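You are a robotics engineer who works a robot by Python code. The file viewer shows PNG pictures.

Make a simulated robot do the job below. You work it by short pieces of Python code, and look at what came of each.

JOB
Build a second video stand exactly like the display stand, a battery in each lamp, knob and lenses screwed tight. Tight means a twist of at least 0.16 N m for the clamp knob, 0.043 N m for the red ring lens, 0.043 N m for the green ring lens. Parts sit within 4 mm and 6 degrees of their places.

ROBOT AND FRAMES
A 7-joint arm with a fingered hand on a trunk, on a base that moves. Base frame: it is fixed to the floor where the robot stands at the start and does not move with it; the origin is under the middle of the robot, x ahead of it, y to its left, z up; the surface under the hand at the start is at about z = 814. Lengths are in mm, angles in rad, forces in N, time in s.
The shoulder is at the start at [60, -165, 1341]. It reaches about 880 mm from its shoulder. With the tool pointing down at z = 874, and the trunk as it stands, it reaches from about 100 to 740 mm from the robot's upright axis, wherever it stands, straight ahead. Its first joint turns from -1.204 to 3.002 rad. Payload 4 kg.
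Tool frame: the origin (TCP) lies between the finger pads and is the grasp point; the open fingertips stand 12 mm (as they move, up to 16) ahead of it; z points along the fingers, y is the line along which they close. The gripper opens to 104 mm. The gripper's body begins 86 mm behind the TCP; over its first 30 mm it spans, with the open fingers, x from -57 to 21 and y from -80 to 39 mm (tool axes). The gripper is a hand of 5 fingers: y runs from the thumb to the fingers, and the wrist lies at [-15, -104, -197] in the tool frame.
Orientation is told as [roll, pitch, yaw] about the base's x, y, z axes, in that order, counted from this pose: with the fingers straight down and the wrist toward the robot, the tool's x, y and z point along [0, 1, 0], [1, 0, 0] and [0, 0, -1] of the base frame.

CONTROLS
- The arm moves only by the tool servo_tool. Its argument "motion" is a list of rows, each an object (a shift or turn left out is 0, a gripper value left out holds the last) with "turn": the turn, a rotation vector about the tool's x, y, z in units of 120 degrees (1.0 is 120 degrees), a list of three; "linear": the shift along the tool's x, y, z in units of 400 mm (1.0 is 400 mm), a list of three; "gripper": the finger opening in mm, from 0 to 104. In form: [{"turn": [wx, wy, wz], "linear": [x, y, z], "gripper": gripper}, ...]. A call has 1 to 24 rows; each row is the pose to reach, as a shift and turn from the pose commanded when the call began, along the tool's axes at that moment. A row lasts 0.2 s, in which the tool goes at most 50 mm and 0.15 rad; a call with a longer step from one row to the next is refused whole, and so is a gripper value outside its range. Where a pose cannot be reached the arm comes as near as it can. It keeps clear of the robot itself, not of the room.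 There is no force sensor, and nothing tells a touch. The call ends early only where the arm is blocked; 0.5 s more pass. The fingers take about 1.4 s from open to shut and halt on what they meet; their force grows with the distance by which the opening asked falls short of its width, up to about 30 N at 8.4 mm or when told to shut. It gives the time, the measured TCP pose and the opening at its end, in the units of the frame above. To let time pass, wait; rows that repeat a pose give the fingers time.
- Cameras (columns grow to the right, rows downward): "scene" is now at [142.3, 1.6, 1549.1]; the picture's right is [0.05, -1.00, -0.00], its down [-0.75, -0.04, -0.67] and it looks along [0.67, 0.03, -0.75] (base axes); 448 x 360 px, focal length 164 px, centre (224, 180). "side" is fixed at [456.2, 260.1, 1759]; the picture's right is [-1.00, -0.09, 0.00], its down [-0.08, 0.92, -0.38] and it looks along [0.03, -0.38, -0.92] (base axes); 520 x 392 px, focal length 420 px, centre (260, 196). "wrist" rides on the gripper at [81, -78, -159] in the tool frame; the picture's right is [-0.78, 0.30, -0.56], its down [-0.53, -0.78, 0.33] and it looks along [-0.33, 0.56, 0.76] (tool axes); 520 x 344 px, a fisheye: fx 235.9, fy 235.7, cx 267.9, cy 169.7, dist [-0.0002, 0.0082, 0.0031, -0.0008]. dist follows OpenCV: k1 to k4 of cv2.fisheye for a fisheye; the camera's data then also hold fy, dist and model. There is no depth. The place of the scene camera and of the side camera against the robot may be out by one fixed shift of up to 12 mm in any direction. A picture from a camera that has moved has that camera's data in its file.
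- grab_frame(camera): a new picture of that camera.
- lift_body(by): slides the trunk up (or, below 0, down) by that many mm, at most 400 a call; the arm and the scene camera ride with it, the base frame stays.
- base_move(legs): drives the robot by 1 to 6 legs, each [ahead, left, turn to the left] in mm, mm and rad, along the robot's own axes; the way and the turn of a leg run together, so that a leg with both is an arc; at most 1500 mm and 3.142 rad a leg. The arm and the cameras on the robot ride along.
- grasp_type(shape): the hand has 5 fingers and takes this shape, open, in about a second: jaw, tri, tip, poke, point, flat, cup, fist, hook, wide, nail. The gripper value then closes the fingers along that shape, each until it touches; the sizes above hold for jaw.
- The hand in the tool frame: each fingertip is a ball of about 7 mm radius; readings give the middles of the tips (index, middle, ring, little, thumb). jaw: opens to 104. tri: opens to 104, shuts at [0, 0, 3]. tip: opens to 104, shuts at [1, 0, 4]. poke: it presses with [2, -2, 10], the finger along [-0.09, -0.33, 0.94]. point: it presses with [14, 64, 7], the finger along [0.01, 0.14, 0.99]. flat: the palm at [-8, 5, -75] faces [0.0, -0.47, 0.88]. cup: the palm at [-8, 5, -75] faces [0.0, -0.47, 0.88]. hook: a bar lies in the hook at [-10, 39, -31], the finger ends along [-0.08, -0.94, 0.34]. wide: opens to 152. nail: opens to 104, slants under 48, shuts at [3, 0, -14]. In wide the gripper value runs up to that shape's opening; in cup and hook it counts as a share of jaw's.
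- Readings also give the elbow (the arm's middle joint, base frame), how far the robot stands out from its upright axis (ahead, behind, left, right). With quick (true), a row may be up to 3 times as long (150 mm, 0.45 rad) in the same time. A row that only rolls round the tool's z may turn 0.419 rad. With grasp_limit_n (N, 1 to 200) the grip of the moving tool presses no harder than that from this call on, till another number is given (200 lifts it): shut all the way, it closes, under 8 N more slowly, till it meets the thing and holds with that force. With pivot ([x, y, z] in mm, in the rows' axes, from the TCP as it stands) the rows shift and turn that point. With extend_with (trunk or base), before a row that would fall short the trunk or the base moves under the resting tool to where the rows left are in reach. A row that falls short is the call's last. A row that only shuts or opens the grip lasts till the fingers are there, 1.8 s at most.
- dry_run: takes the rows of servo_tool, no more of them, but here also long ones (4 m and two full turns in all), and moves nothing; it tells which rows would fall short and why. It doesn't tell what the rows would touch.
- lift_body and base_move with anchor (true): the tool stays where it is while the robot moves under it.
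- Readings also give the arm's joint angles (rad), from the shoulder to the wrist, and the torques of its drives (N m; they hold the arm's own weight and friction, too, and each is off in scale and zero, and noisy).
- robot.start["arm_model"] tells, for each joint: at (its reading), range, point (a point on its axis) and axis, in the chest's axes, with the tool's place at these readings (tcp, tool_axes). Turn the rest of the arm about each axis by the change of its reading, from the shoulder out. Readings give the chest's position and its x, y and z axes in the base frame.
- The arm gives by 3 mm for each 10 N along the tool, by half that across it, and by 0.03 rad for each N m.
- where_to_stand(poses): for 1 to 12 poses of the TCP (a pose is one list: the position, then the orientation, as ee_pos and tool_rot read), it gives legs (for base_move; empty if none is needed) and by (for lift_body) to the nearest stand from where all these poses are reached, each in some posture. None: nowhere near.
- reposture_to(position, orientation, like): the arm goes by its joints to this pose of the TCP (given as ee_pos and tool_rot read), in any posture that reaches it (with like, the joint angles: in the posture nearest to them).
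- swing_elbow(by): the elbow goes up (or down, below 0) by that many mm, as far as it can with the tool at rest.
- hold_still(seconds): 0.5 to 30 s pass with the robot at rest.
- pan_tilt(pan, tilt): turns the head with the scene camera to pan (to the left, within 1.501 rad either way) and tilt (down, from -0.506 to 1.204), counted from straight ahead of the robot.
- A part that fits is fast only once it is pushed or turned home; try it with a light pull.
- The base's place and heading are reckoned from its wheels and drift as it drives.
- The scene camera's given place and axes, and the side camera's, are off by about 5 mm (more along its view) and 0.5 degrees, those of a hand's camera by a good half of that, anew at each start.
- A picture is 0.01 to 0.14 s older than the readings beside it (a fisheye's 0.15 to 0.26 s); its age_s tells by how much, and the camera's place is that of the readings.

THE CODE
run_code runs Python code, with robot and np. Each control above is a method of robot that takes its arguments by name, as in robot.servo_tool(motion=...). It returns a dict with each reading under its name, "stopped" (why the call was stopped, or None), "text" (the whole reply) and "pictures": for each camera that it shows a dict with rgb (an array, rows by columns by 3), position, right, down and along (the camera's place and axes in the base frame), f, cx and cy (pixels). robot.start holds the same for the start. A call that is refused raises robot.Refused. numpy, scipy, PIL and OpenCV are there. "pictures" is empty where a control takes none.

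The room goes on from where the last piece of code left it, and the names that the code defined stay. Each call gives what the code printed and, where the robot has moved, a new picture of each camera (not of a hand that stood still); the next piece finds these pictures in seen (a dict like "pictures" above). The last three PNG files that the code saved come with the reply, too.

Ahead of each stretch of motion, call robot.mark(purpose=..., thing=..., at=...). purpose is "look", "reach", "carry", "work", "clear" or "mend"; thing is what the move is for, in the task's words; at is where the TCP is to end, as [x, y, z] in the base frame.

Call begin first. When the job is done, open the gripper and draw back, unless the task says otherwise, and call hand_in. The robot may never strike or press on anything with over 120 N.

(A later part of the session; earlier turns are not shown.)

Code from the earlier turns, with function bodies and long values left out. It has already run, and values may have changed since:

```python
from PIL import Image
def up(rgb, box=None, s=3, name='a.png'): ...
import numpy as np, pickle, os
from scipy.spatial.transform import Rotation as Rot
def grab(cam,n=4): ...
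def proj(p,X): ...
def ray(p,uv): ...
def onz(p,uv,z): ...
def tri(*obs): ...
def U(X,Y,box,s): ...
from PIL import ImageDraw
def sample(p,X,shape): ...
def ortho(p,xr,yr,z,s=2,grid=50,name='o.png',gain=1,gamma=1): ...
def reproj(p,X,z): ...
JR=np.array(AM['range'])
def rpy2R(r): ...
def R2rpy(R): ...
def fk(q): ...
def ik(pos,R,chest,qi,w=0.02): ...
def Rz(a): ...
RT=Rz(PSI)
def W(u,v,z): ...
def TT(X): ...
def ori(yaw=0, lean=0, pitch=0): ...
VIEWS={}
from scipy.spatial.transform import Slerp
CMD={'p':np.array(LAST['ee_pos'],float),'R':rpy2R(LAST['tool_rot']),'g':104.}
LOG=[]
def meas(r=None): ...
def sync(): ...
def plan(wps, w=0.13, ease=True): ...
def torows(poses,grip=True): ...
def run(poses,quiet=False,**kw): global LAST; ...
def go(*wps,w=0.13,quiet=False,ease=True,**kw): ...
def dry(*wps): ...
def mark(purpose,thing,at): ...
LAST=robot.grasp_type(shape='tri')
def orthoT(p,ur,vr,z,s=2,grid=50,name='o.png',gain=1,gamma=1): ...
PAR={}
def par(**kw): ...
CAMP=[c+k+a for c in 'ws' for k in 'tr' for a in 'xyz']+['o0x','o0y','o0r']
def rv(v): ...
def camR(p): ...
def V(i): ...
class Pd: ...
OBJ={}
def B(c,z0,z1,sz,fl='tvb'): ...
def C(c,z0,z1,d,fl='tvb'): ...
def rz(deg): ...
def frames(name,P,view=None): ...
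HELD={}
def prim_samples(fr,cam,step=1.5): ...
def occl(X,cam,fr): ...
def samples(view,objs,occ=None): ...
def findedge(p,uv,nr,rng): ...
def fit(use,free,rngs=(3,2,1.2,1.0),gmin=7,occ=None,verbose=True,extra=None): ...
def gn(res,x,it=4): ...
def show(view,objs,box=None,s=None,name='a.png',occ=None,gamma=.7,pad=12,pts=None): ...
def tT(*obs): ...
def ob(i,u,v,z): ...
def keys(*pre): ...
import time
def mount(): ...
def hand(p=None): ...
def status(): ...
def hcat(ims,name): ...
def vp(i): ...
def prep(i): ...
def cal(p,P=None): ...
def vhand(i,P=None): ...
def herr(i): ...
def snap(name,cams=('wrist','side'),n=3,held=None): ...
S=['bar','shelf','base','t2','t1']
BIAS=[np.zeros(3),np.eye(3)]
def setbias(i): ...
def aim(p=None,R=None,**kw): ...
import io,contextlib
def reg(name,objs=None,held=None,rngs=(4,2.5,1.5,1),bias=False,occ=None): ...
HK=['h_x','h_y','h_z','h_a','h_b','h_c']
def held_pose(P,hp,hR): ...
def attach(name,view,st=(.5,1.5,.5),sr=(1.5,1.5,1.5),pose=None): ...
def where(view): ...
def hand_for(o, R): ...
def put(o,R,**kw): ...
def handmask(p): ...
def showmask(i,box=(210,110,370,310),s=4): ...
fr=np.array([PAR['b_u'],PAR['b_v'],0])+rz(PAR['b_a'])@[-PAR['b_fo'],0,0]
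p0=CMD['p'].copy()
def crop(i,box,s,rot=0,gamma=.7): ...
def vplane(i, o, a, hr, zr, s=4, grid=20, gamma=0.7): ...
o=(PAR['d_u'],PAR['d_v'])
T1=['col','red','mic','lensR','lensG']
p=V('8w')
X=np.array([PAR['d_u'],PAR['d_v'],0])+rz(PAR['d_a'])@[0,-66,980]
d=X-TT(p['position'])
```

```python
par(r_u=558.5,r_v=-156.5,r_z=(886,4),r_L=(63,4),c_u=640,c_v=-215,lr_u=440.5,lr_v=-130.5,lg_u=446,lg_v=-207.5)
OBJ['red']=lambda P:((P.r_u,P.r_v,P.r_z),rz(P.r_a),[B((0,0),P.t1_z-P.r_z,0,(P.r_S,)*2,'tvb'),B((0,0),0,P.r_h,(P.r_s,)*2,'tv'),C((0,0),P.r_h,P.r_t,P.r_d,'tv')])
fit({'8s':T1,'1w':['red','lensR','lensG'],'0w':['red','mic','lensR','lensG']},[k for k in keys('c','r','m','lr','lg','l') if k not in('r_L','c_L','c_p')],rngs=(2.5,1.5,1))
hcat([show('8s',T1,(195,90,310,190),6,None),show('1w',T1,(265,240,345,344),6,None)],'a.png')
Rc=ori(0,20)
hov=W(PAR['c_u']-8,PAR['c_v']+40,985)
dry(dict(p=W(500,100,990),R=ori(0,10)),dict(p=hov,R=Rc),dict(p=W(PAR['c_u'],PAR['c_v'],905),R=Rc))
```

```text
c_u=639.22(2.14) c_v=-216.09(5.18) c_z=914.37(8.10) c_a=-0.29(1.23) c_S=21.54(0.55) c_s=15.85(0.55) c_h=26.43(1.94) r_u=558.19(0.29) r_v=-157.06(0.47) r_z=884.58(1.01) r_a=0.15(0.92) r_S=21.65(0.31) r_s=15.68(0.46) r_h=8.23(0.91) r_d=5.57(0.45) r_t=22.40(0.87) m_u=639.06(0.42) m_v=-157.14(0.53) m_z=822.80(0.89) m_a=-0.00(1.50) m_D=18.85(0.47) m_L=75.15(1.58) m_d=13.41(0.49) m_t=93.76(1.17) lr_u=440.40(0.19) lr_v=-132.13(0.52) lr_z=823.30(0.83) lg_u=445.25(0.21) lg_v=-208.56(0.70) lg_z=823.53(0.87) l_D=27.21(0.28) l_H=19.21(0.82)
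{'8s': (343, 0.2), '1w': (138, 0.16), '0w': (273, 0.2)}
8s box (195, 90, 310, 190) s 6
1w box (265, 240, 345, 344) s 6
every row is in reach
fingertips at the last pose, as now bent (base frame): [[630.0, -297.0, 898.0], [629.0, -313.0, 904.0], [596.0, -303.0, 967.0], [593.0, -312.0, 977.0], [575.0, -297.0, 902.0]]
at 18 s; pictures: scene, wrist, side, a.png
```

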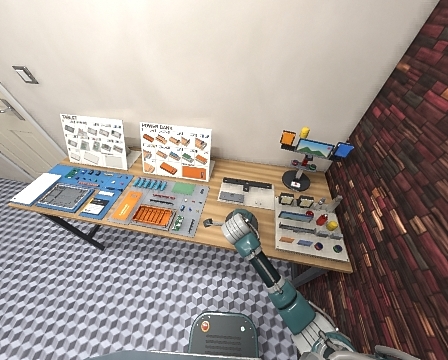

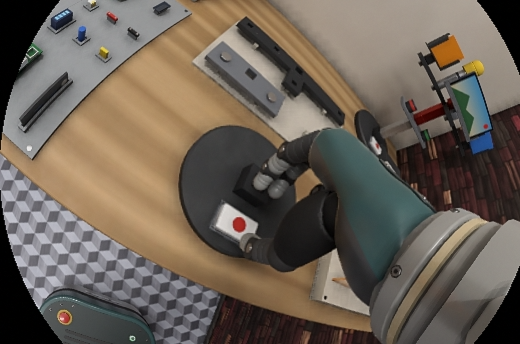

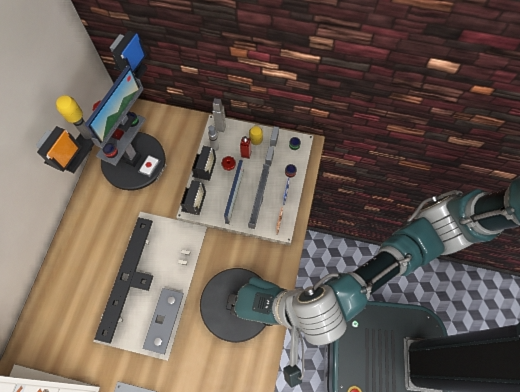

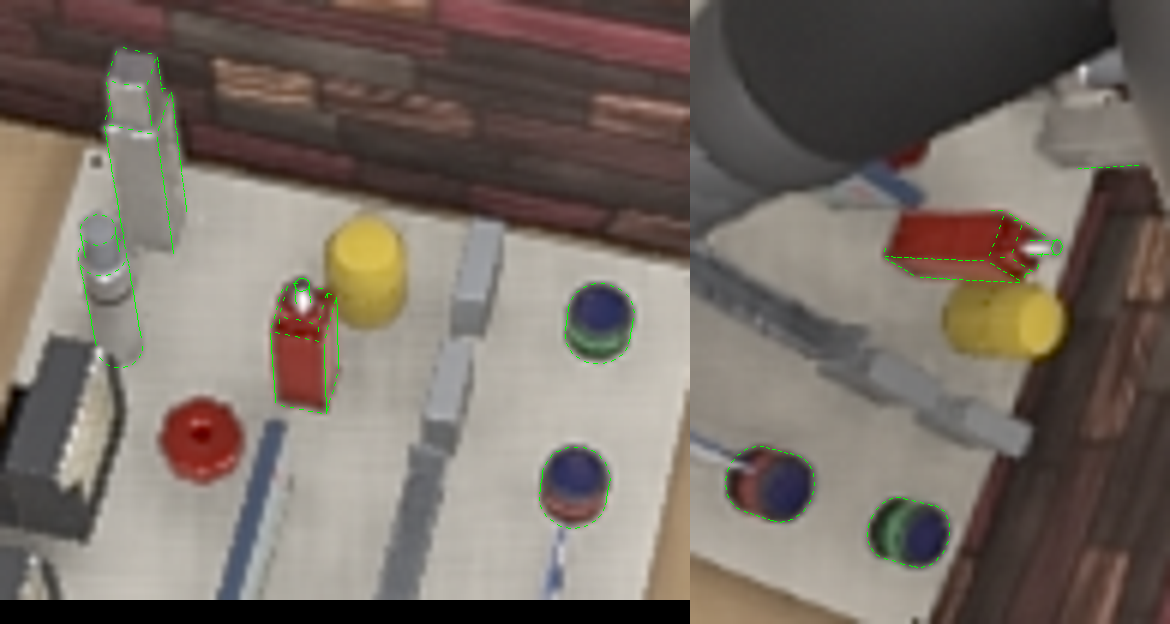

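```python
Rc=ori(0,20)
gc=W(PAR['c_u'],PAR['c_v'],906)
mark('reach','grey column',gc)
go(dict(p=W(470,190,950),b=50,R=ori(0,8)),dict(p=W(610,-110,1000),R=ori(0,18),g=46))
print('elbow',TT(LAST['elbow']),LAST['joint angles'],LAST['stands out'])
reg('9',S+T1)
show('9w',S+T1,(0,0,520,344),3,'a.png');
```

```text
t 21.4 T [ 608.12 -110.9   998.32] err [-1.88 -0.9  -1.68] [ 0.13 -0.05  0.09] ee-err [-1.25  0.1  -1.3 ] open 45.1 tq [13.21, 8.5, 4.38, 5.26, -0.44, 0.67, 0.14] 
elbow [ 205.99 -155.38 1100.9 ] [0.374, 0.688, -0.173, 1.672, 0.288, -1.361, 0.211] [643.0, 240.0, 240.0, 455.0]
9 hand [ 607.6  -110.17 1000.07] err [-2.4  -0.17  0.07] [ 0.13 -0.05  0.13] corr [ 0.86  0.35 -1.57  0.02 -0.03 -0.  ] {'9w': (925, 0.19)}
9w box (0, 0, 520, 344) s 3
at 21 s; pictures: scene, wrist, side, a.png
```

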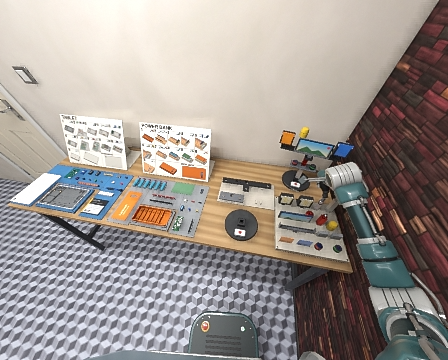

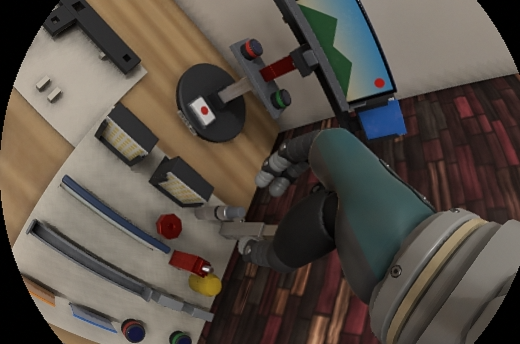

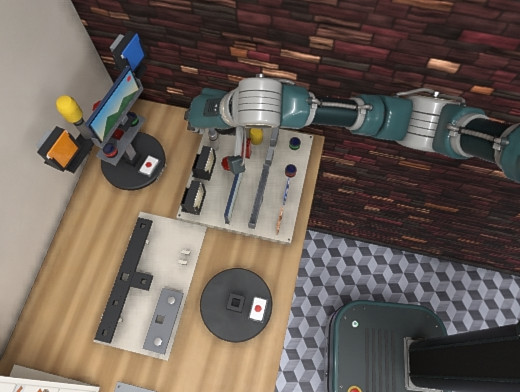

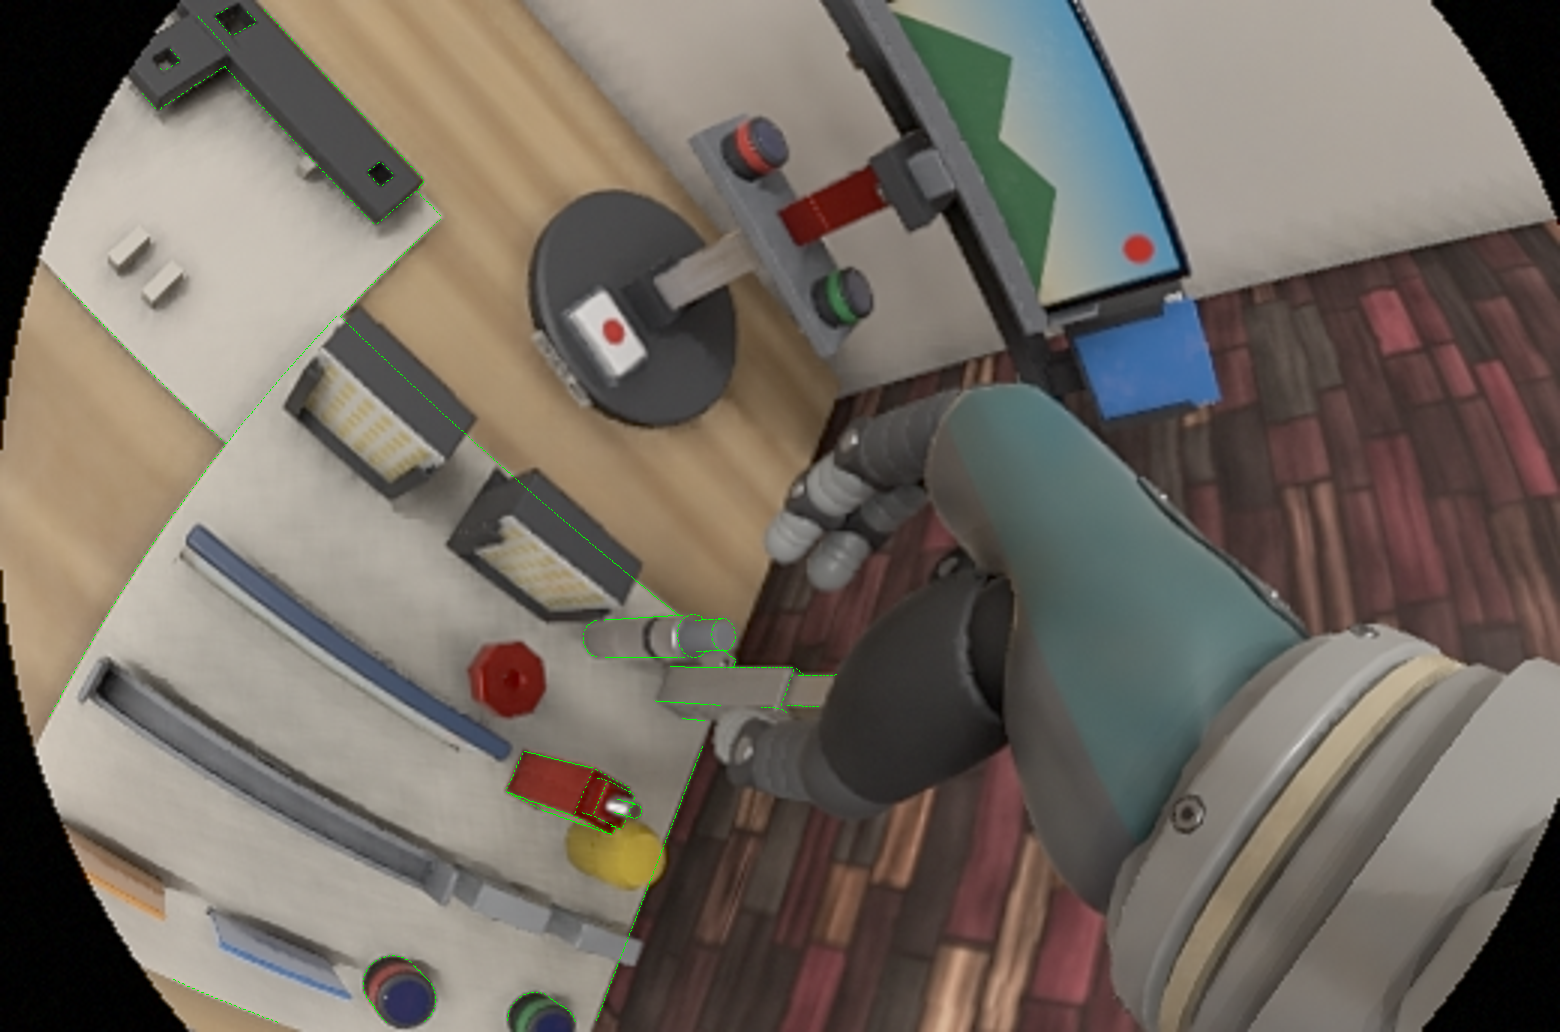

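```python
def jac(q):
    p,R,pts,ax=fk(q); return np.vstack([np.cross(ax,p-pts).T,ax.T]),p,R
def simulate(q,chest,poses,Wt=None):
    q=np.array(q,float); out=[]; Wi=np.diag(1/np.array(Wt if Wt is not None else np.ones(7)))
    for p,R,g in poses:
        for it in range(12):
            J,pp,RR,=jac(q); e=np.r_[p-chest-pp,Rot.from_matrix(R@RR.T).as_rotvec()]
            q=q+.5*Wi@J.T@np.linalg.solve(J@Wi@J.T+1e-9*np.eye(6),e)
        out.append(q.copy())
    return np.array(out)
ch=np.array(LAST['chest position'])
for k in range(1,len(LOG)):
    (c0,r0),(c1,r1)=LOG[k-1],LOG[k]
    if np.linalg.norm(c1['p']-c0['p'])>80:
        sl=Slerp([0,1],Rot.from_matrix([c0['R'],c1['R']]))
        qs=simulate(r0['joint angles'],np.array(r1['chest position']),[(c0['p']*(1-t)+c1['p']*t,sl(t).as_matrix(),0) for t in np.linspace(0,1,15)])
        print(qs[-1],np.array(r1['joint angles']),TT(fk(qs[-1])[2][3]+ch),TT(r1['elbow']))
qs=simulate(LAST['joint angles'],ch,plan([dict(p=gc-75*Rc[:,2],R=Rc),dict(p=gc)]))
print(qs[-1],TT(fk(qs[-1])[2][3]+ch),TT(fk(qs[-1])[2][5]+ch))
def elbows(p,R,q,ch):
    out=[]
    for sg in(-1,1):
        qq=np.array(q,float)
        for i in range(12):
            J=jac(qq)[0]; n=np.linalg.svd(J)[2][-1]; n*=np.sign(n[1] if abs(n[1])>.05 else n[2]); qq=simulate(qq+sg*.12*n,ch,[(p,R,0)])[0]
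            if ((qq>JR[:,0])&(qq<JR[:,1])).all(): out.append((sg*(i+1),TT(fk(qq)[2][3]+ch),qq))
    for o in sorted(out,key=lambda x:x[0]): print(*o)
elbows(gc,Rc,qs[-1],ch)
```

```text
[ 0.48  0.2  -0.31  1.26 -0.07 -1.13  0.48] [ 0.47  0.2  -0.3   1.27 -0.07 -1.15  0.48] [ 241.04    2.37 1053.18] [ 240.74    3.61 1049.3 ]
[ 0.05  0.14 -0.57  1.79 -0.36 -1.33  0.74] [ 0.09  0.21 -0.65  1.8  -0.32 -1.37  0.83] [ 101.01    7.15 1004.43] [ 118.41   -8.91 1007.2 ]
[ 0.4   0.71 -0.22  1.65  0.31 -1.34  0.24] [ 0.37  0.69 -0.17  1.67  0.29 -1.36  0.21] [ 211.47 -161.27 1109.95] [ 205.99 -155.38 1100.9 ]
[ 0.41  0.7  -0.17  1.19  0.34 -0.94  0.02] [ 214.32 -156.99 1108.11] [ 534.73 -162.68 1096.51]
-12 [ 267.19   12.09 1069.86] [ 0.58  0.12  0.73  1.19 -0.17 -1.   -0.75]
-11 [ 259.33   -1.29 1065.81] [ 0.55  0.16  0.66  1.19 -0.12 -1.01 -0.68]
-10 [ 251.89  -15.31 1063.1 ] [ 0.52  0.21  0.58  1.19 -0.08 -1.02 -0.62]
-9 [ 244.95  -29.82 1061.76] [ 0.49  0.25  0.51  1.19 -0.04 -1.02 -0.55]
-8 [ 238.58  -44.68 1061.8 ] [ 0.47  0.3   0.44  1.19  0.01 -1.02 -0.49]
-7 [ 232.85  -59.74 1063.25] [ 0.45  0.34  0.36  1.19  0.05 -1.02 -0.42]
-6 [ 227.83  -74.84 1066.08] [ 0.43  0.39  0.29  1.19  0.1  -1.01 -0.36]
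-5 [ 223.55  -89.8  1070.25] [ 0.41  0.44  0.21  1.19  0.14 -1.01 -0.29]
-4 [ 220.07 -104.47 1075.69] [ 0.4   0.5   0.14  1.19  0.18 -1.   -0.23]
-3 [ 217.41 -118.67 1082.32] [ 0.4   0.55  0.06  1.19  0.23 -0.99 -0.16]
-2 [ 215.57 -132.25 1090.04] [ 0.4   0.6  -0.01  1.19  0.27 -0.98 -0.1 ]
-1 [ 214.55 -145.07 1098.68] [ 0.4   0.65 -0.09  1.19  0.31 -0.96 -0.04]
1 [ 214.83 -167.91 1118.15] [ 0.42  0.74 -0.26  1.19  0.38 -0.93  0.08]
2 [ 216.02 -177.75 1128.59] [ 0.44  0.79 -0.34  1.19  0.42 -0.91  0.14]
3 [ 217.81 -186.48 1139.26] [ 0.46  0.83 -0.43  1.19  0.45 -0.89  0.19]
4 [ 220.11 -194.08 1149.98] [ 0.49  0.87 -0.52  1.19  0.48 -0.87  0.25]
5 [ 222.82 -200.6  1160.61] [ 0.53  0.9  -0.61  1.19  0.51 -0.85  0.3 ]
6 [ 225.86 -206.09 1171.01] [ 0.57  0.93 -0.7   1.19  0.53 -0.82  0.35]
7 [ 229.15 -210.64 1181.12] [ 0.61  0.96 -0.79  1.19  0.56 -0.8   0.39]
8 [ 232.64 -214.34 1190.88] [ 0.66  0.98 -0.88  1.19  0.58 -0.78  0.44]
9 [ 236.26 -217.27 1200.29] [ 0.71  1.01 -0.98  1.19  0.6  -0.76  0.48]
10 [ 239.99 -219.53 1209.34] [ 0.76  1.02 -1.07  1.19  0.62 -0.74  0.52]
11 [ 243.8  -221.19 1218.06] [ 0.81  1.04 -1.17  1.19  0.63 -0.72  0.56]
12 [ 247.7  -222.31 1226.5 ] [ 0.87  1.05 -1.26  1.19  0.65 -0.71  0.6 ]
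at 21 s; pictures: none, as the robot has not moved
```

```python
def quiet(f,*a,**k):
    buf=io.StringIO()
    with contextlib.redirect_stdout(buf): f(*a,**k)
    return buf.getvalue()
def pr_(*ks): print(' '.join('%s=%.2f'%(k,PAR[k]) for k in ks))
par(lp1_u=653,lp1_v=2,lp1_z=885,lp1_a=(0,1.5),lp2_u=653,lp2_v=-91,lp2_z=885,lp2_a=(0,1.5),lp_W=(62,2),lp_T=(18,2),lp_H=(58,3))
for n in '12': OBJ['lamp'+n]=(lambda n:lambda P:((getattr(P,'lp%s_u'%n),getattr(P,'lp%s_v'%n),getattr(P,'lp%s_z'%n)),rz(getattr(P,'lp%s_a'%n)),[B((0,0),-P.lp_H,0,(P.lp_T,P.lp_W),'t')]))(n)
fit({v:['lamp1','lamp2'] for v in('0w','9w','8s')},keys('lp1','lp2','lp'),rngs=(4,3,2,1))
GV={'0w':S+['red','mic','lensR','lensG','lamp1','lamp2','dbase'],'1w':S+['red','lensR','lensG'],'2w':S,'3w':S,'4w':S,'6w':S,'8w':S,'9w':S+T1+['lamp1','lamp2','dbase'],'9s':['bar','shelf','base','t2'],'8s':['bar','shelf','t2','t1','dbase','lamp1','lamp2']+T1}
GK=[k for k in keys('bar','sh','b','t2','t1','c','r','m','lr','lg','l','lp1','lp2','lp','d') if k not in('r_L','c_L','c_p','m_a','lp_H')]
def gfit(rngs=(1.5,1)):
    t0=time.time(); s=quiet(fit,GV,GK+CAMP+sum([vp(v) for v in GV if v[-1]=='w'],[]),rngs=rngs,occ={'6w':['remote']})
    print(' '.join(x for x in s.splitlines()[0].split() if not x[0].isdigit())); print(s.splitlines()[-1],time.time()-t0)
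gfit()
setbias('9w'); print(herr('9w'))
gc=W(PAR['c_u'],PAR['c_v'],PAR['c_z']-8)
go(aim(gc-80*Rc[:,2],Rc))
print('elbow',TT(LAST['elbow']),LAST['stands out'])
S1=S+T1+['lamp1','lamp2','dbase']
reg('10',S1)
show('10w',S1,(130,120,330,330),6,'a.png');
```

```text
lp1_u=639.92(0.48) lp1_v=2.23(0.19) lp1_z=898.85(1.04) lp1_a=0.04(0.39) lp2_u=639.91(0.53) lp2_v=-87.45(0.62) lp2_z=899.09(1.13) lp2_a=-0.38(0.42) lp_W=60.16(0.41) lp_T=20.99(0.19) lp_H=58.00(3.00)
{'0w': (100, 0.16), '9w': (148, 0.18), '8s': (78, 0.17)}
bar_u=748.70(1.33) bar_v=200.11(1.19) bar_z=823.62(0.84) bar_a=-0.02(0.10) bar_L=278.19(0.53) bar_W=33.72(0.12) bar_T=9.74(0.15) bar_tab=59.78(0.15) bar_h=10.58(0.08) bar_H=16.51(0.15) bar_l=121.43(0.20) bar_m=57.85(0.14) bar_c=43.88(0.13) sh_u=644.55(1.32) sh_v=269.23(1.18) sh_z=821.37(0.82) sh_a=-1.05(0.11) sh_L=129.36(0.26) sh_W=48.16(0.14) sh_T=7.10(0.39) sh_o=7.88(0.09) sh_H=16.81(0.10) sh_s=43.76(0.08) sh_so=11.94(0.10) sh_d=15.34(0.08) sh_sh=4.13(0.18) b_u=493.95(1.29) b_v=199.98(1.12) b_z=812.46(0.83) b_a=-0.98(0.13) b_D=159.03(0.24) b_S=32.42(0.14) b_sh=22.15(0.32) b_H=17.39(0.15) b_fo=49.98(0.11) b_fL=51.10(0.20) b_fW=33.19(0.16) b_fh=7.48(0.32) t2_u=689.55(1.32) t2_v=192.91(1.17) t2_z=803.14(0.82) t2_L=303.43(0.43) t2_W=166.73(0.38) t2_a=-0.06(0.10) t1_u=541.78(1.28) t1_v=-104.13(1.11) t1_z=822.32(0.79) t1_L=290.13(0.51) t1_W=274.78(0.44) t1_a=-0.01(0.11) b_ft=2.14(0.10) b_T=11.00(0.50) d_u=832.84(1.40) d_v=-83.62(1.21) d_a=-12.40(0.34) d_z=813.42(1.08) d_rz=13.20(0.50) c_u=638.55(1.70) c_v=-214.69(2.59) c_z=914.86(2.55) c_a=0.30(0.97) c_S=21.69(0.34) c_s=15.84(0.31) c_h=27.07(1.83) r_u=558.89(1.29) r_v=-158.25(1.12) r_z=883.55(0.95) r_a=0.18(0.68) r_S=21.72(0.22) r_s=15.81(0.32) r_h=7.77(0.59) r_d=5.63(0.28) r_t=22.56(0.61) m_u=638.82(1.34) m_v=-158.21(1.17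) m_z=822.85(0.86) m_D=19.22(0.35) m_L=74.32(0.97) m_d=13.67(0.37) m_t=93.52(0.81) lr_u=440.97(1.28) lr_v=-133.12(1.11) lr_z=823.24(0.75) lg_u=445.82(1.31) lg_v=-209.28(1.18) lg_z=823.31(0.78) l_D=27.25(0.23) l_H=18.96(0.63) lp1_u=639.72(1.35) lp1_v=0.91(1.10) lp1_z=899.63(1.26) lp1_a=-0.09(0.38) lp2_u=639.69(1.37) lp2_v=-88.79(1.23) lp2_z=899.73(1.34) lp2_a=-0.38(0.44) lp_W=59.65(0.37) lp_T=20.77(0.19) wtx=4.31(0.94) wty=1.78(1.15) wtz=-1.22(1.12) wrx=-0.08(0.08) wry=-0.17(0.06) wrz=0.06(0.08) stx=-2.09(2.26) sty=-3.98(2.12) stz=5.89(1.44) srx=-0.35(0.11) sry=0.33(0.12) srz=-0.09(0.09) o0x=-2.26(0.77) o0y=2.40(0.83) o0r=0.12(0.11)
{'0w': (1509, 0.11), '1w': (1224, 0.12), '2w': (1387, 0.1), '3w': (1304, 0.09), '4w': (1153, 0.11), '6w': (1003, 0.11), '8w': (1063, 0.13), '9w': (1334, 0.14), '9s': (913, 0.1), '8s': (1523, 0.13)} 26.26180863380432
(array([-2.07,  0.03, -0.68]), array([0.14, 0.01, 0.12]))
t 22.7 T [ 637.59 -189.92  980.9 ] err [-3.02 -2.56 -1.82] [0.21 0.22 0.19] ee-err [-2.54 -1.09 -2.01] open 45.1 tq [13.69, 10.68, 4.63, 5.21, -0.33, 0.81, 0.08] 
elbow [ 217.28 -165.54 1119.1 ] [662.0, 240.0, 240.0, 515.0]
10 hand [ 636.64 -186.18  980.71] err [-3.98  1.18 -2.  ] [0.41 0.58 0.18] corr [-0.92 -1.2  -2.23 -0.03 -0.34 -0.1 ] {'10w': (1249, 0.23)}
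10w box (130, 120, 330, 330) s 6
at 23 s; pictures: scene, wrist, side, a.png
```

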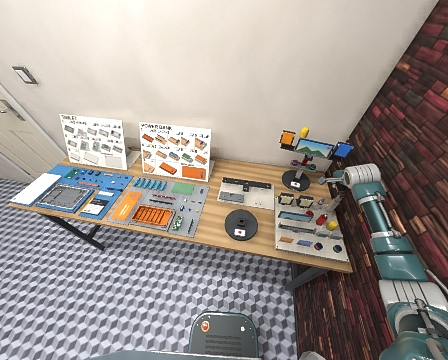

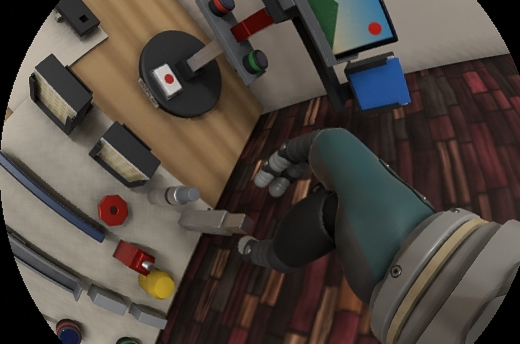

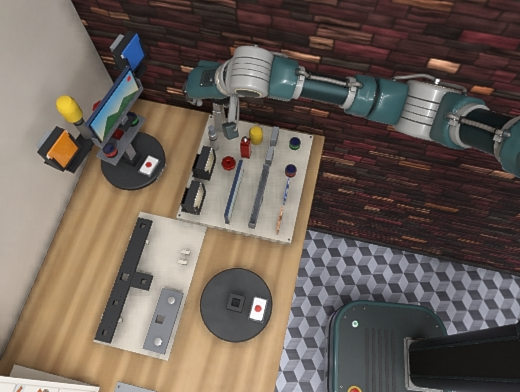

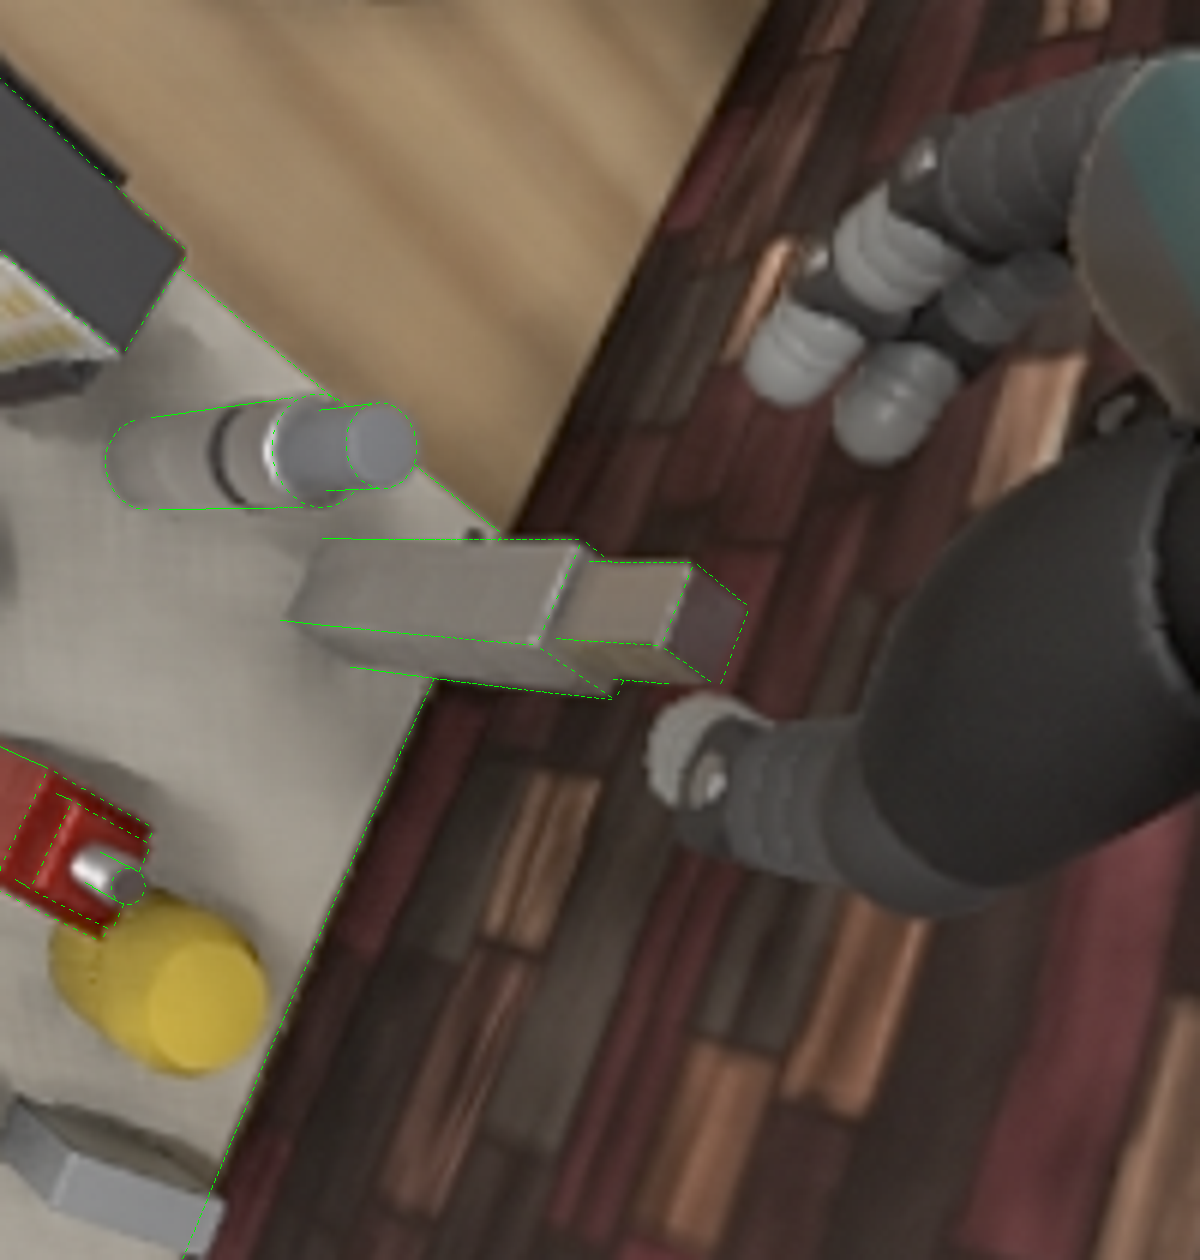

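```python
GV['10w']=S1; gfit((2,1.2,1))
for i in('9w','10w'): print(herr(i),[round(PAR[k],2) for k in vp(i)])
show('10w',S1,(0,0,330,344),4,'a.png');
```

```text
bar_u=749.30(1.30) bar_v=200.50(1.07) bar_z=824.13(0.78) bar_a=0.03(0.08) bar_L=279.05(0.47) bar_W=33.83(0.11) bar_T=9.75(0.15) bar_tab=59.97(0.15) bar_h=10.61(0.08) bar_H=16.56(0.15) bar_l=121.79(0.18) bar_m=58.04(0.13) bar_c=44.02(0.13) sh_u=644.74(1.30) sh_v=269.71(1.07) sh_z=821.99(0.77) sh_a=-1.00(0.09) sh_L=129.70(0.25) sh_W=48.29(0.13) sh_T=7.11(0.40) sh_o=7.90(0.09) sh_H=16.86(0.10) sh_s=43.87(0.08) sh_so=11.97(0.10) sh_d=15.38(0.08) sh_sh=4.16(0.18) b_u=493.83(1.28) b_v=200.16(1.03) b_z=813.11(0.77) b_a=-0.92(0.12) b_D=159.40(0.22) b_S=32.49(0.14) b_sh=22.24(0.32) b_H=17.42(0.15) b_fo=50.10(0.10) b_fL=51.20(0.20) b_fW=33.22(0.16) b_fh=7.51(0.31) t2_u=690.06(1.30) t2_v=193.20(1.06) t2_z=803.72(0.76) t2_L=304.29(0.39) t2_W=167.46(0.34) t2_a=-0.01(0.08) t1_u=541.98(1.27) t1_v=-104.36(1.04) t1_z=823.02(0.74) t1_L=290.31(0.43) t1_W=275.30(0.38) t1_a=0.04(0.09) b_ft=2.15(0.10) b_T=10.98(0.47) d_u=834.14(1.34) d_v=-83.93(1.09) d_a=-12.14(0.25) d_z=813.46(0.92) d_rz=13.32(0.39) c_u=639.66(1.44) c_v=-216.35(1.72) c_z=914.47(1.77) c_a=0.89(0.72) c_S=21.50(0.26) c_s=15.88(0.21) c_h=26.70(0.70) r_u=559.41(1.26) r_v=-159.24(1.03) r_z=883.64(0.87) r_a=-0.10(0.53) r_S=21.85(0.17) r_s=15.76(0.22) r_h=7.82(0.53) r_d=5.92(0.24) r_t=22.50(0.55) m_u=639.38(1.30) m_v=-159.01(1.07) m_z=823.09(0.84) m_D=19.53(0.27) m_L=74.98(0.84) m_d=13.57(0.23) m_t=93.70(0.71) lr_u=440.98(1.27) lr_v=-133.97(1.03) lr_z=823.27(0.70) lg_u=445.93(1.29) lg_v=-210.22(1.08) lg_z=823.40(0.72) l_D=27.38(0.21) l_H=18.95(0.59) lp1_u=639.87(1.28) lp1_v=0.72(1.00) lp1_z=900.53(0.91) lp1_a=-0.08(0.25) lp2_u=639.85(1.29) lp2_v=-89.11(1.02) lp2_z=900.71(0.97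) lp2_a=-0.07(0.28) lp_W=59.68(0.29) lp_T=20.79(0.12) wtx=4.85(0.86) wty=1.33(1.10) wtz=-2.47(1.05) wrx=-0.06(0.07) wry=-0.22(0.05) wrz=0.01(0.07) stx=-0.00(2.10) sty=-5.23(2.02) stz=3.38(1.23) srx=-0.39(0.11) sry=0.21(0.10) srz=-0.11(0.07) o0x=-2.40(0.73) o0y=1.63(0.81) o0r=0.10(0.11)
{'0w': (1505, 0.11), '1w': (1223, 0.12), '2w': (1385, 0.1), '3w': (1303, 0.09), '4w': (1151, 0.12), '6w': (1008, 0.11), '8w': (1067, 0.13), '9w': (1337, 0.12), '9s': (913, 0.1), '8s': (1522, 0.13), '10w': (1254, 0.14)} 51.67634987831116
(array([-1.76, -0.88, -0.67]), array([ 0.1 , -0.07,  0.11])) [0.77, 0.34, -0.36, 0.01, 0.01, 0.01]
(array([-3.58,  0.07, -2.03]), array([0.35, 0.48, 0.17])) [-0.53, -0.73, -1.38, -0.01, -0.24, -0.07]
10w box (0, 0, 330, 344) s 4
at 23 s; pictures: a.png
```

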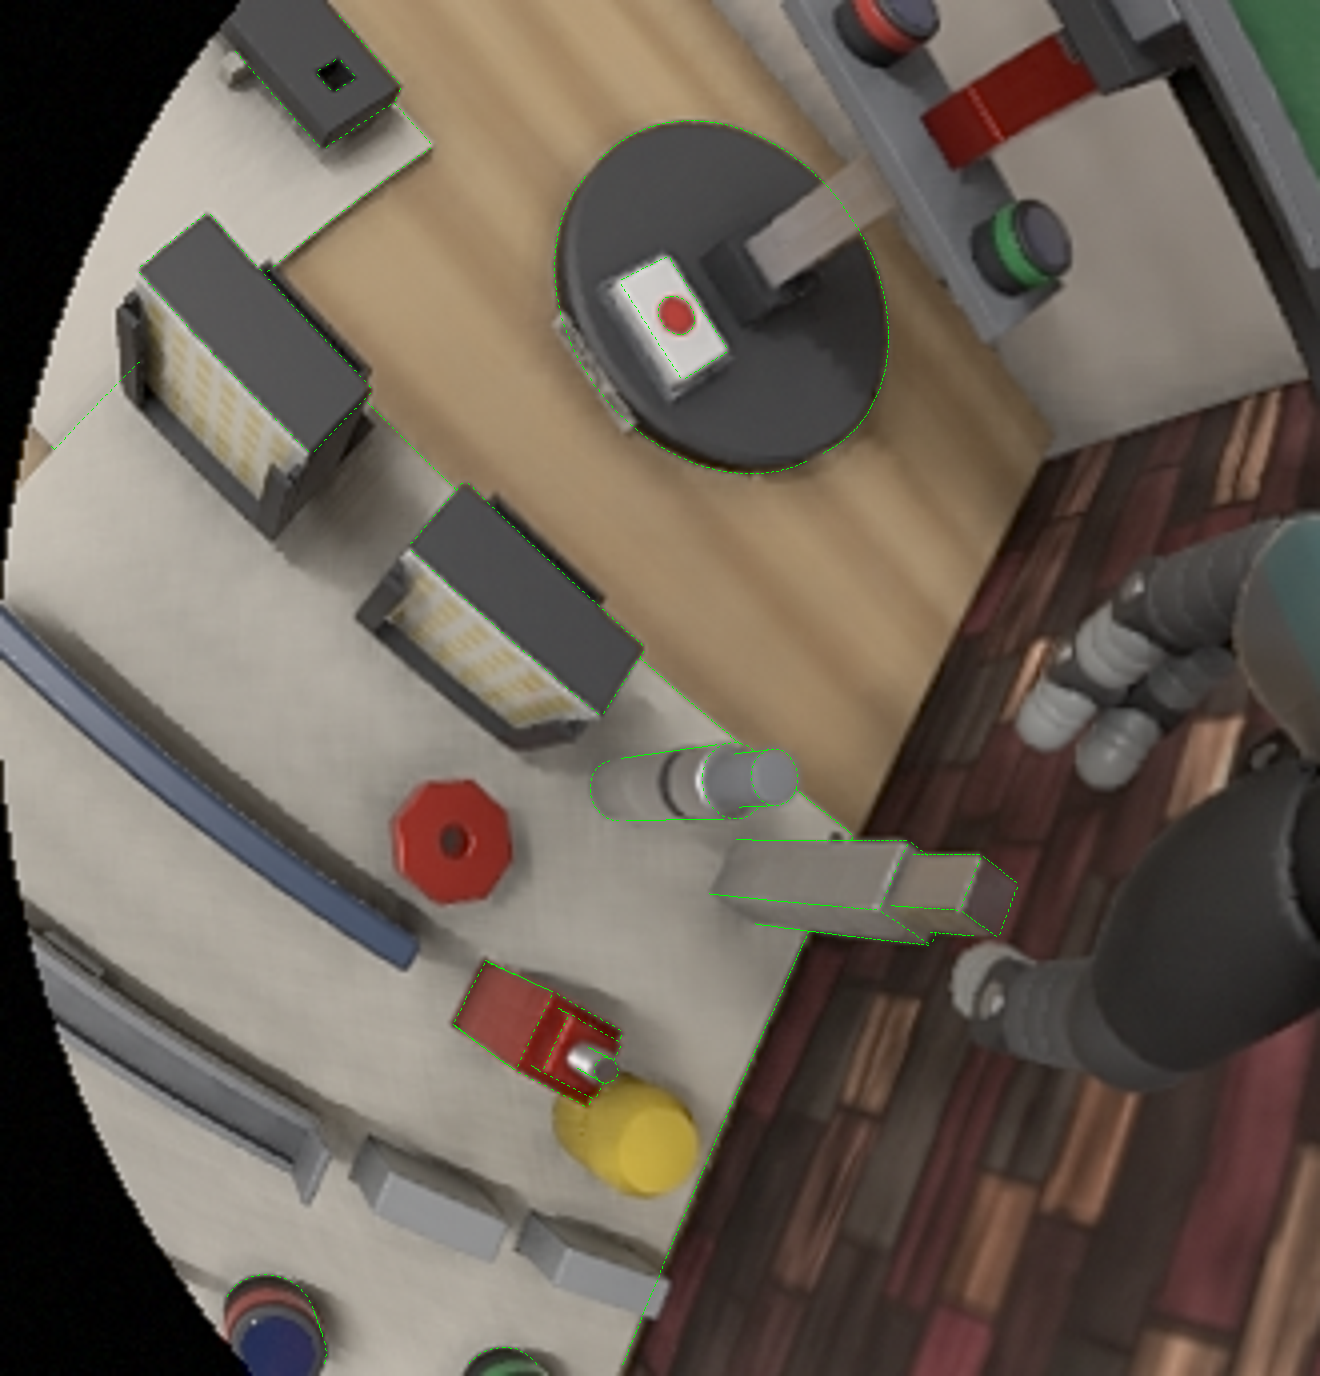

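```python
OBJ['col']=lambda P:((P.c_u,P.c_v,P.c_z),rz(P.c_a),[B((0,0),-P.c_L,0,(P.c_S,)*2,'tvb'),B((0,0),0,P.c_h,(P.c_s,)*2,'tv')])
par(c_z=(PAR['t1_z']+91.5,.7),c_a=(0,.7))
fit({v:['col'] for v in('9w','10w','8s')},['c_u','c_v','c_z','c_a','c_h','c_S'],rngs=(1.5,1),occ=['mic'])
BIAS[0]=W(-2.8,-.3,-1.2); BIAS[1]=rv(RT@np.radians([.2,.25,.15]))
Rc=ori(PAR['c_a'],20); gc=W(PAR['c_u'],PAR['c_v']+1.3,PAR['c_z']-8)
mark('reach','grey column',gc)
go(aim(gc-25*Rc[:,2],Rc,g=44),aim(gc,Rc,g=38,v=10))
reg('11',S1); print(TT(gc))
show('11w',S1,(150,130,330,310),7,'a.png');
```

```text
c_u=639.66(0.28) c_v=-216.39(0.55) c_z=914.51(0.61) c_a=0.34(0.53) c_h=26.37(0.62) c_S=21.44(0.23)
{'9w': (114, 0.19), '10w': (215, 0.25), '8s': (117, 0.23)}
t 24.6 T [ 641.12 -214.43  907.33] err [-1.34  0.36 -0.39] [-0.11  0.05 -0.08] ee-err [-0.74  0.5   0.49] open 38.4 tq [14.24, 10.16, 3.61, 4.97, -0.14, 0.62, 0.06] 
11 hand [ 639.5  -213.67  906.34] err [-2.96  1.12 -1.37] [-0.06  0.15 -0.16] corr [-1.72  0.9  -0.54 -0.1  -0.11  0.  ] {'11w': (1280, 0.2)}
[ 639.66 -215.09  906.51]
11w box (150, 130, 330, 310) s 7
at 25 s; pictures: scene, wrist, side, a.png
```

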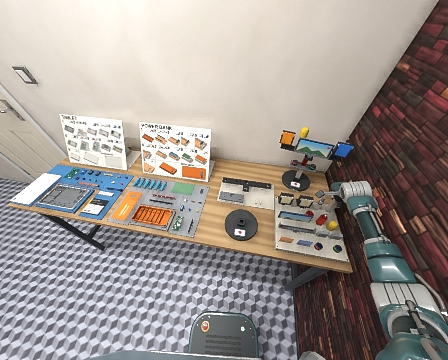

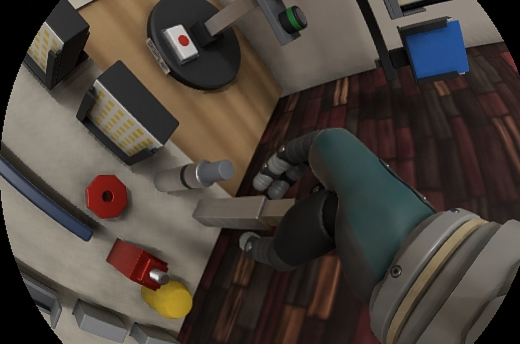

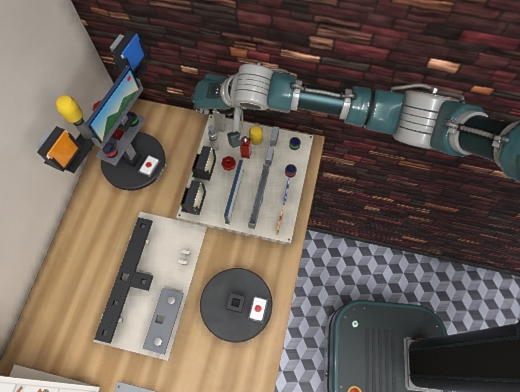

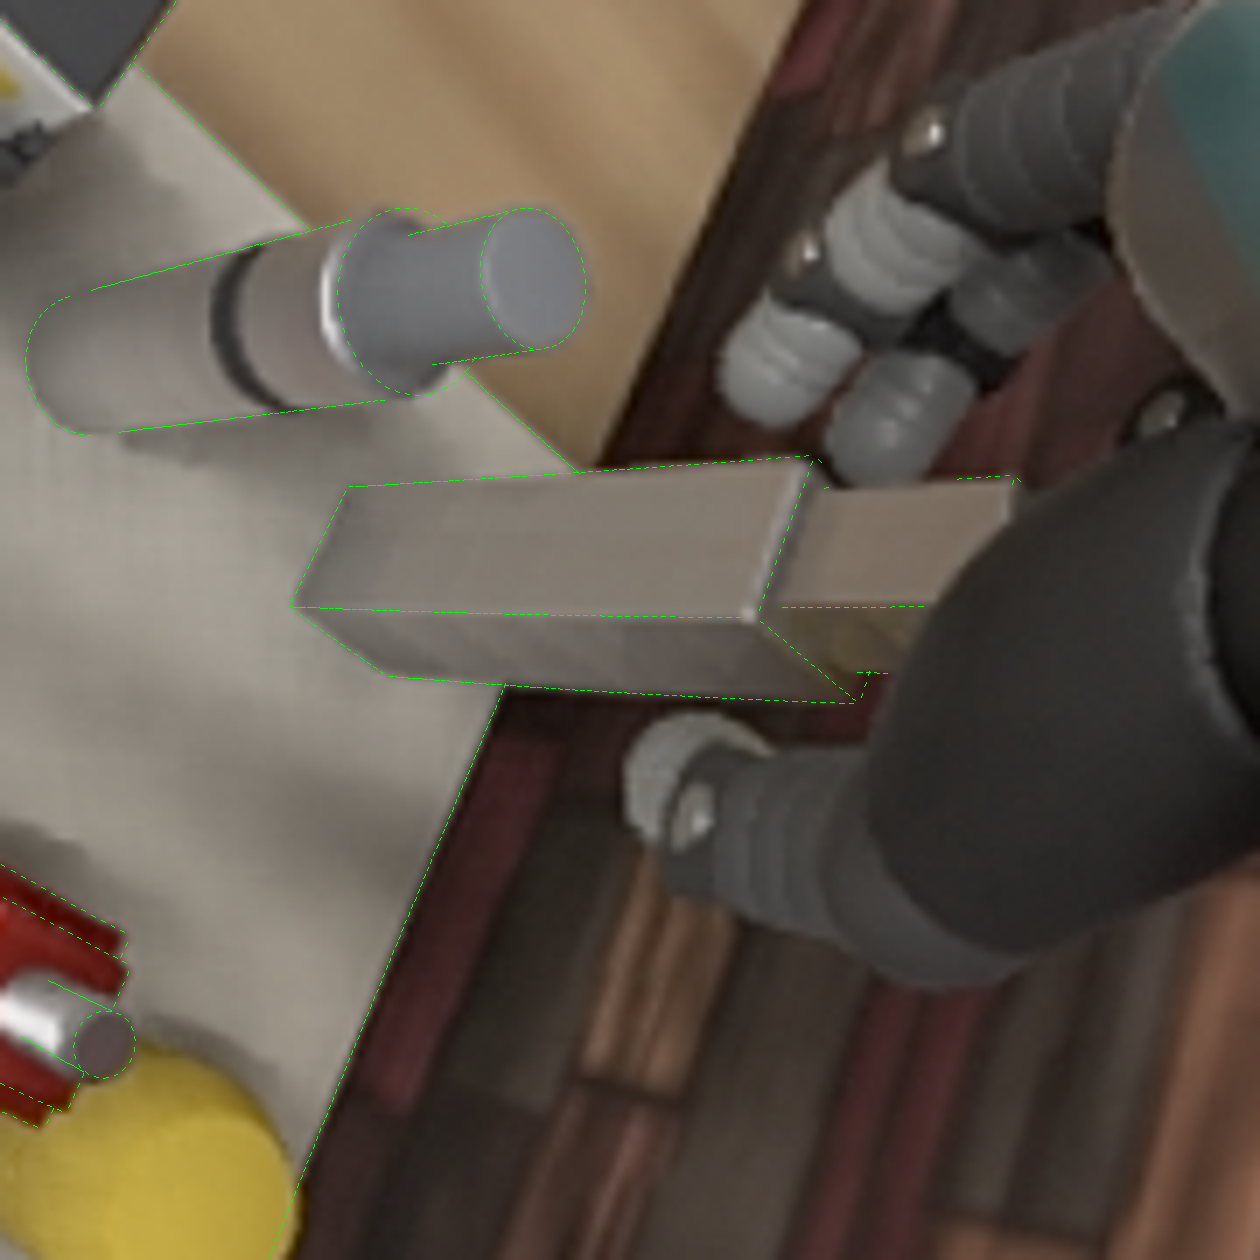

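```python
def tipsoverlay(i,box=(225,150,305,265),s=10,rad=(6.3,6.3,0,0,7.5)):
    im=crop(i,box,s); d=ImageDraw.Draw(im); h,R=vhand(i); c=V(i)
    for t,r in zip(VIEWS[i]['tips'],rad):
        if r:
            X=h+R@np.array(t); uv=(proj(c,X)[0]-box[:2])*s; rr=r/np.linalg.norm(X-c['position'])*236*s
            d.ellipse([uv[0]-rr,uv[1]-rr,uv[0]+rr,uv[1]+rr],outline='lime')
    return im
hcat([tipsoverlay('11w'),tipsoverlay('10w')],'a.png'); print(VIEWS['11w']['tips'],VIEWS['10w']['tips'])
h,R=vhand('11w'); print([TT(h+R@np.array(t)) for t in VIEWS['11w']['tips']])
```

```text
[[9.8, 26.4, 4.3], [-9.1, 25.1, 3.4], [-25.0, -7.3, -54.5], [-35.8, -9.0, -61.4], [-0.4, -27.3, 2.8]] [[9.1, 29.8, 3.5], [-8.2, 28.8, 2.7], [-25.0, -7.3, -54.5], [-35.8, -9.0, -61.4], [0.1, -30.1, 2.9]]
[array([ 665.91, -205.95,  898.95]), array([ 664.61, -223.37,  906.34]), array([ 632.11, -218.25,  966.11]), array([ 630.39, -225.99,  976.32]), array([ 612.21, -215.03,  903.8 ])]
at 25 s; pictures: a.png
```

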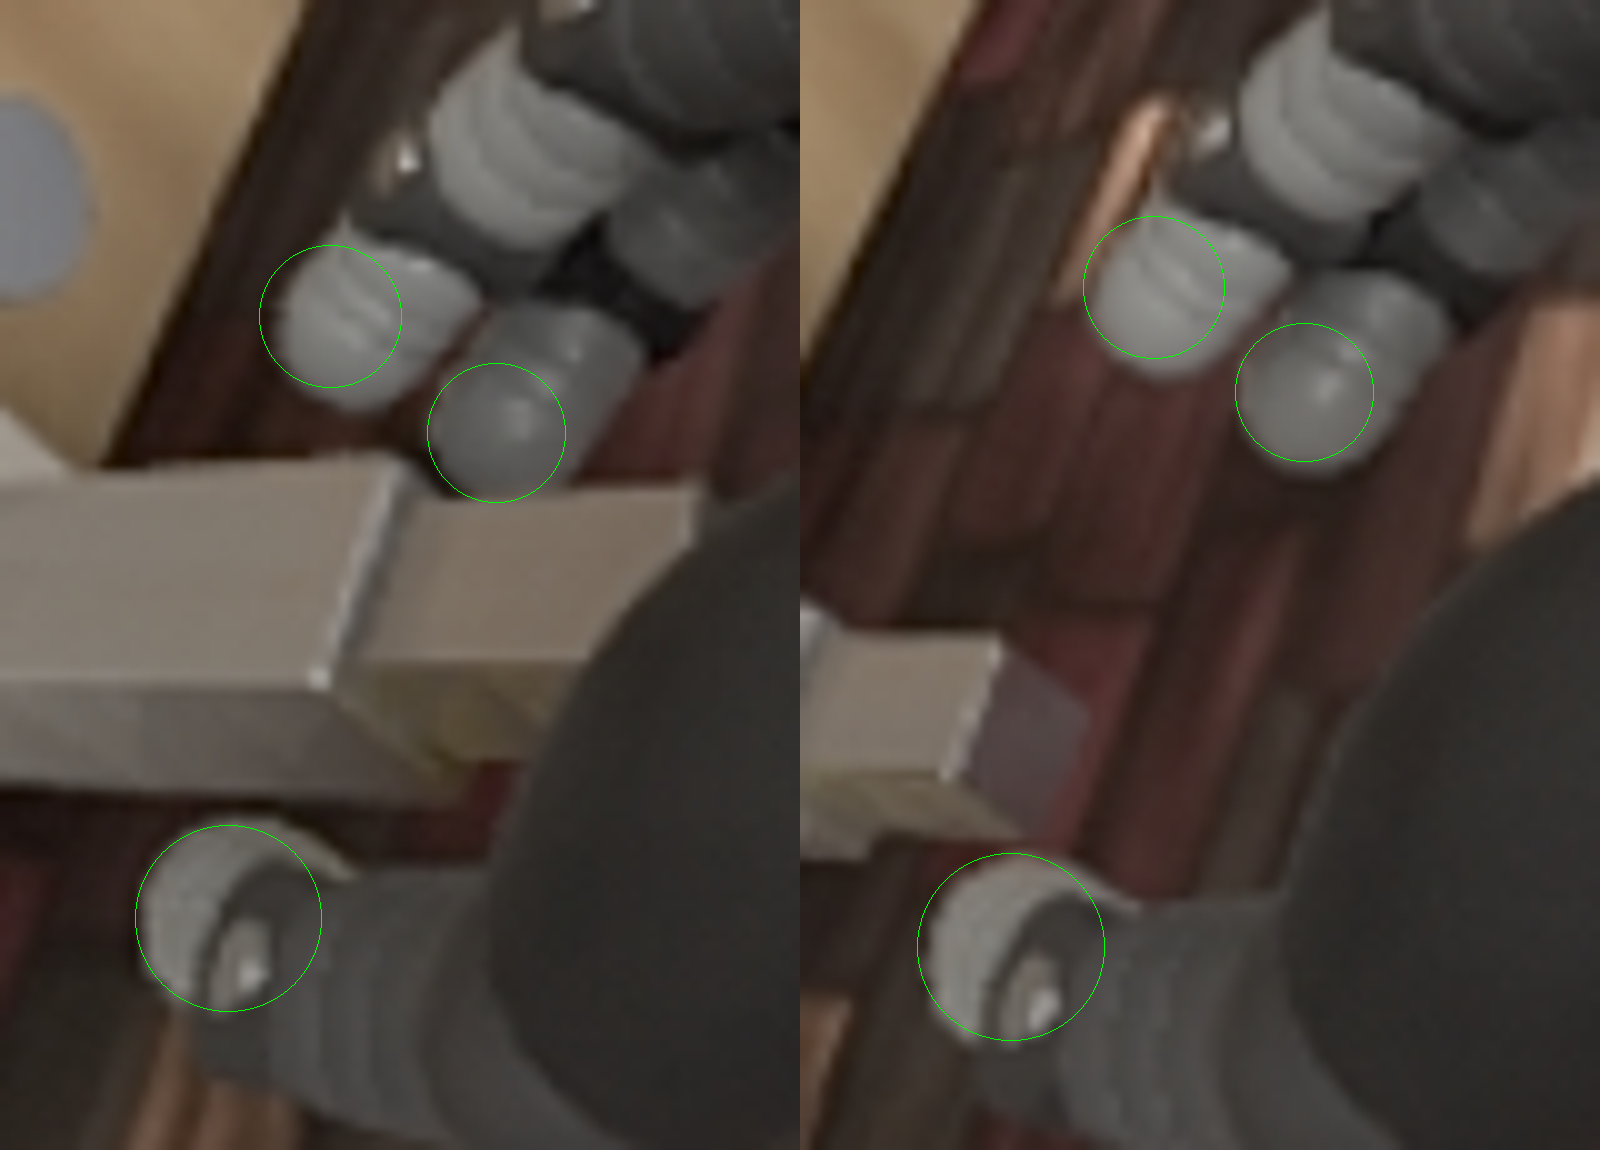

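```python
def grip(n=200):
    run([(CMD['p'],CMD['R'],0.)],grasp_limit_n=n); print(LAST['fingertips'])
grip(24)
reg('12',[o for o in S1 if o!='col'],held='col')
attach('col','12w',st=(1,1.5,.4),sr=(2,2,2))
fit({'12w':['col']},HK,rngs=(3,2,1)); where('12w')
show('12w',S1,(150,130,330,310),7,'a.png');
```

```text
t 26.1 T [ 641.09 -214.14  907.01] err [-1.37  0.66 -0.7 ] [-0.06  0.05 -0.08] ee-err [-0.68  0.81  0.09] open 16.1 tq [13.26, 10.71, 4.21, 5.3, -0.24, 0.72, 0.07] 
[[8.2, 13.1, 4.6], [-8.9, 13.9, 4.0], [-24.5, -6.8, -57.7], [-36.3, -8.3, -64.0], [0.9, -18.7, 3.0]]
12 hand [ 640.71 -213.61  907.15] err [-1.75  1.18 -0.56] [-0.06  0.11 -0.14] corr [-0.49  0.08 -0.46 -0.06 -0.07 -0.  ] {'12w': (1039, 0.19)}
in hand [-5.16 -1.03 -5.95]
h_x=0.08(0.31) h_y=-1.05(0.27) h_z=0.13(0.39) h_a=-0.37(0.31) h_b=-0.75(0.22) h_c=-0.56(0.88)
{'12w': (186, 0.22)}
held at [ 638.61 -216.36  914.36] rot [-0.37 -0.75 -0.22]
12w box (150, 130, 330, 310) s 7
at 26 s; pictures: scene, wrist, side, a.png
```

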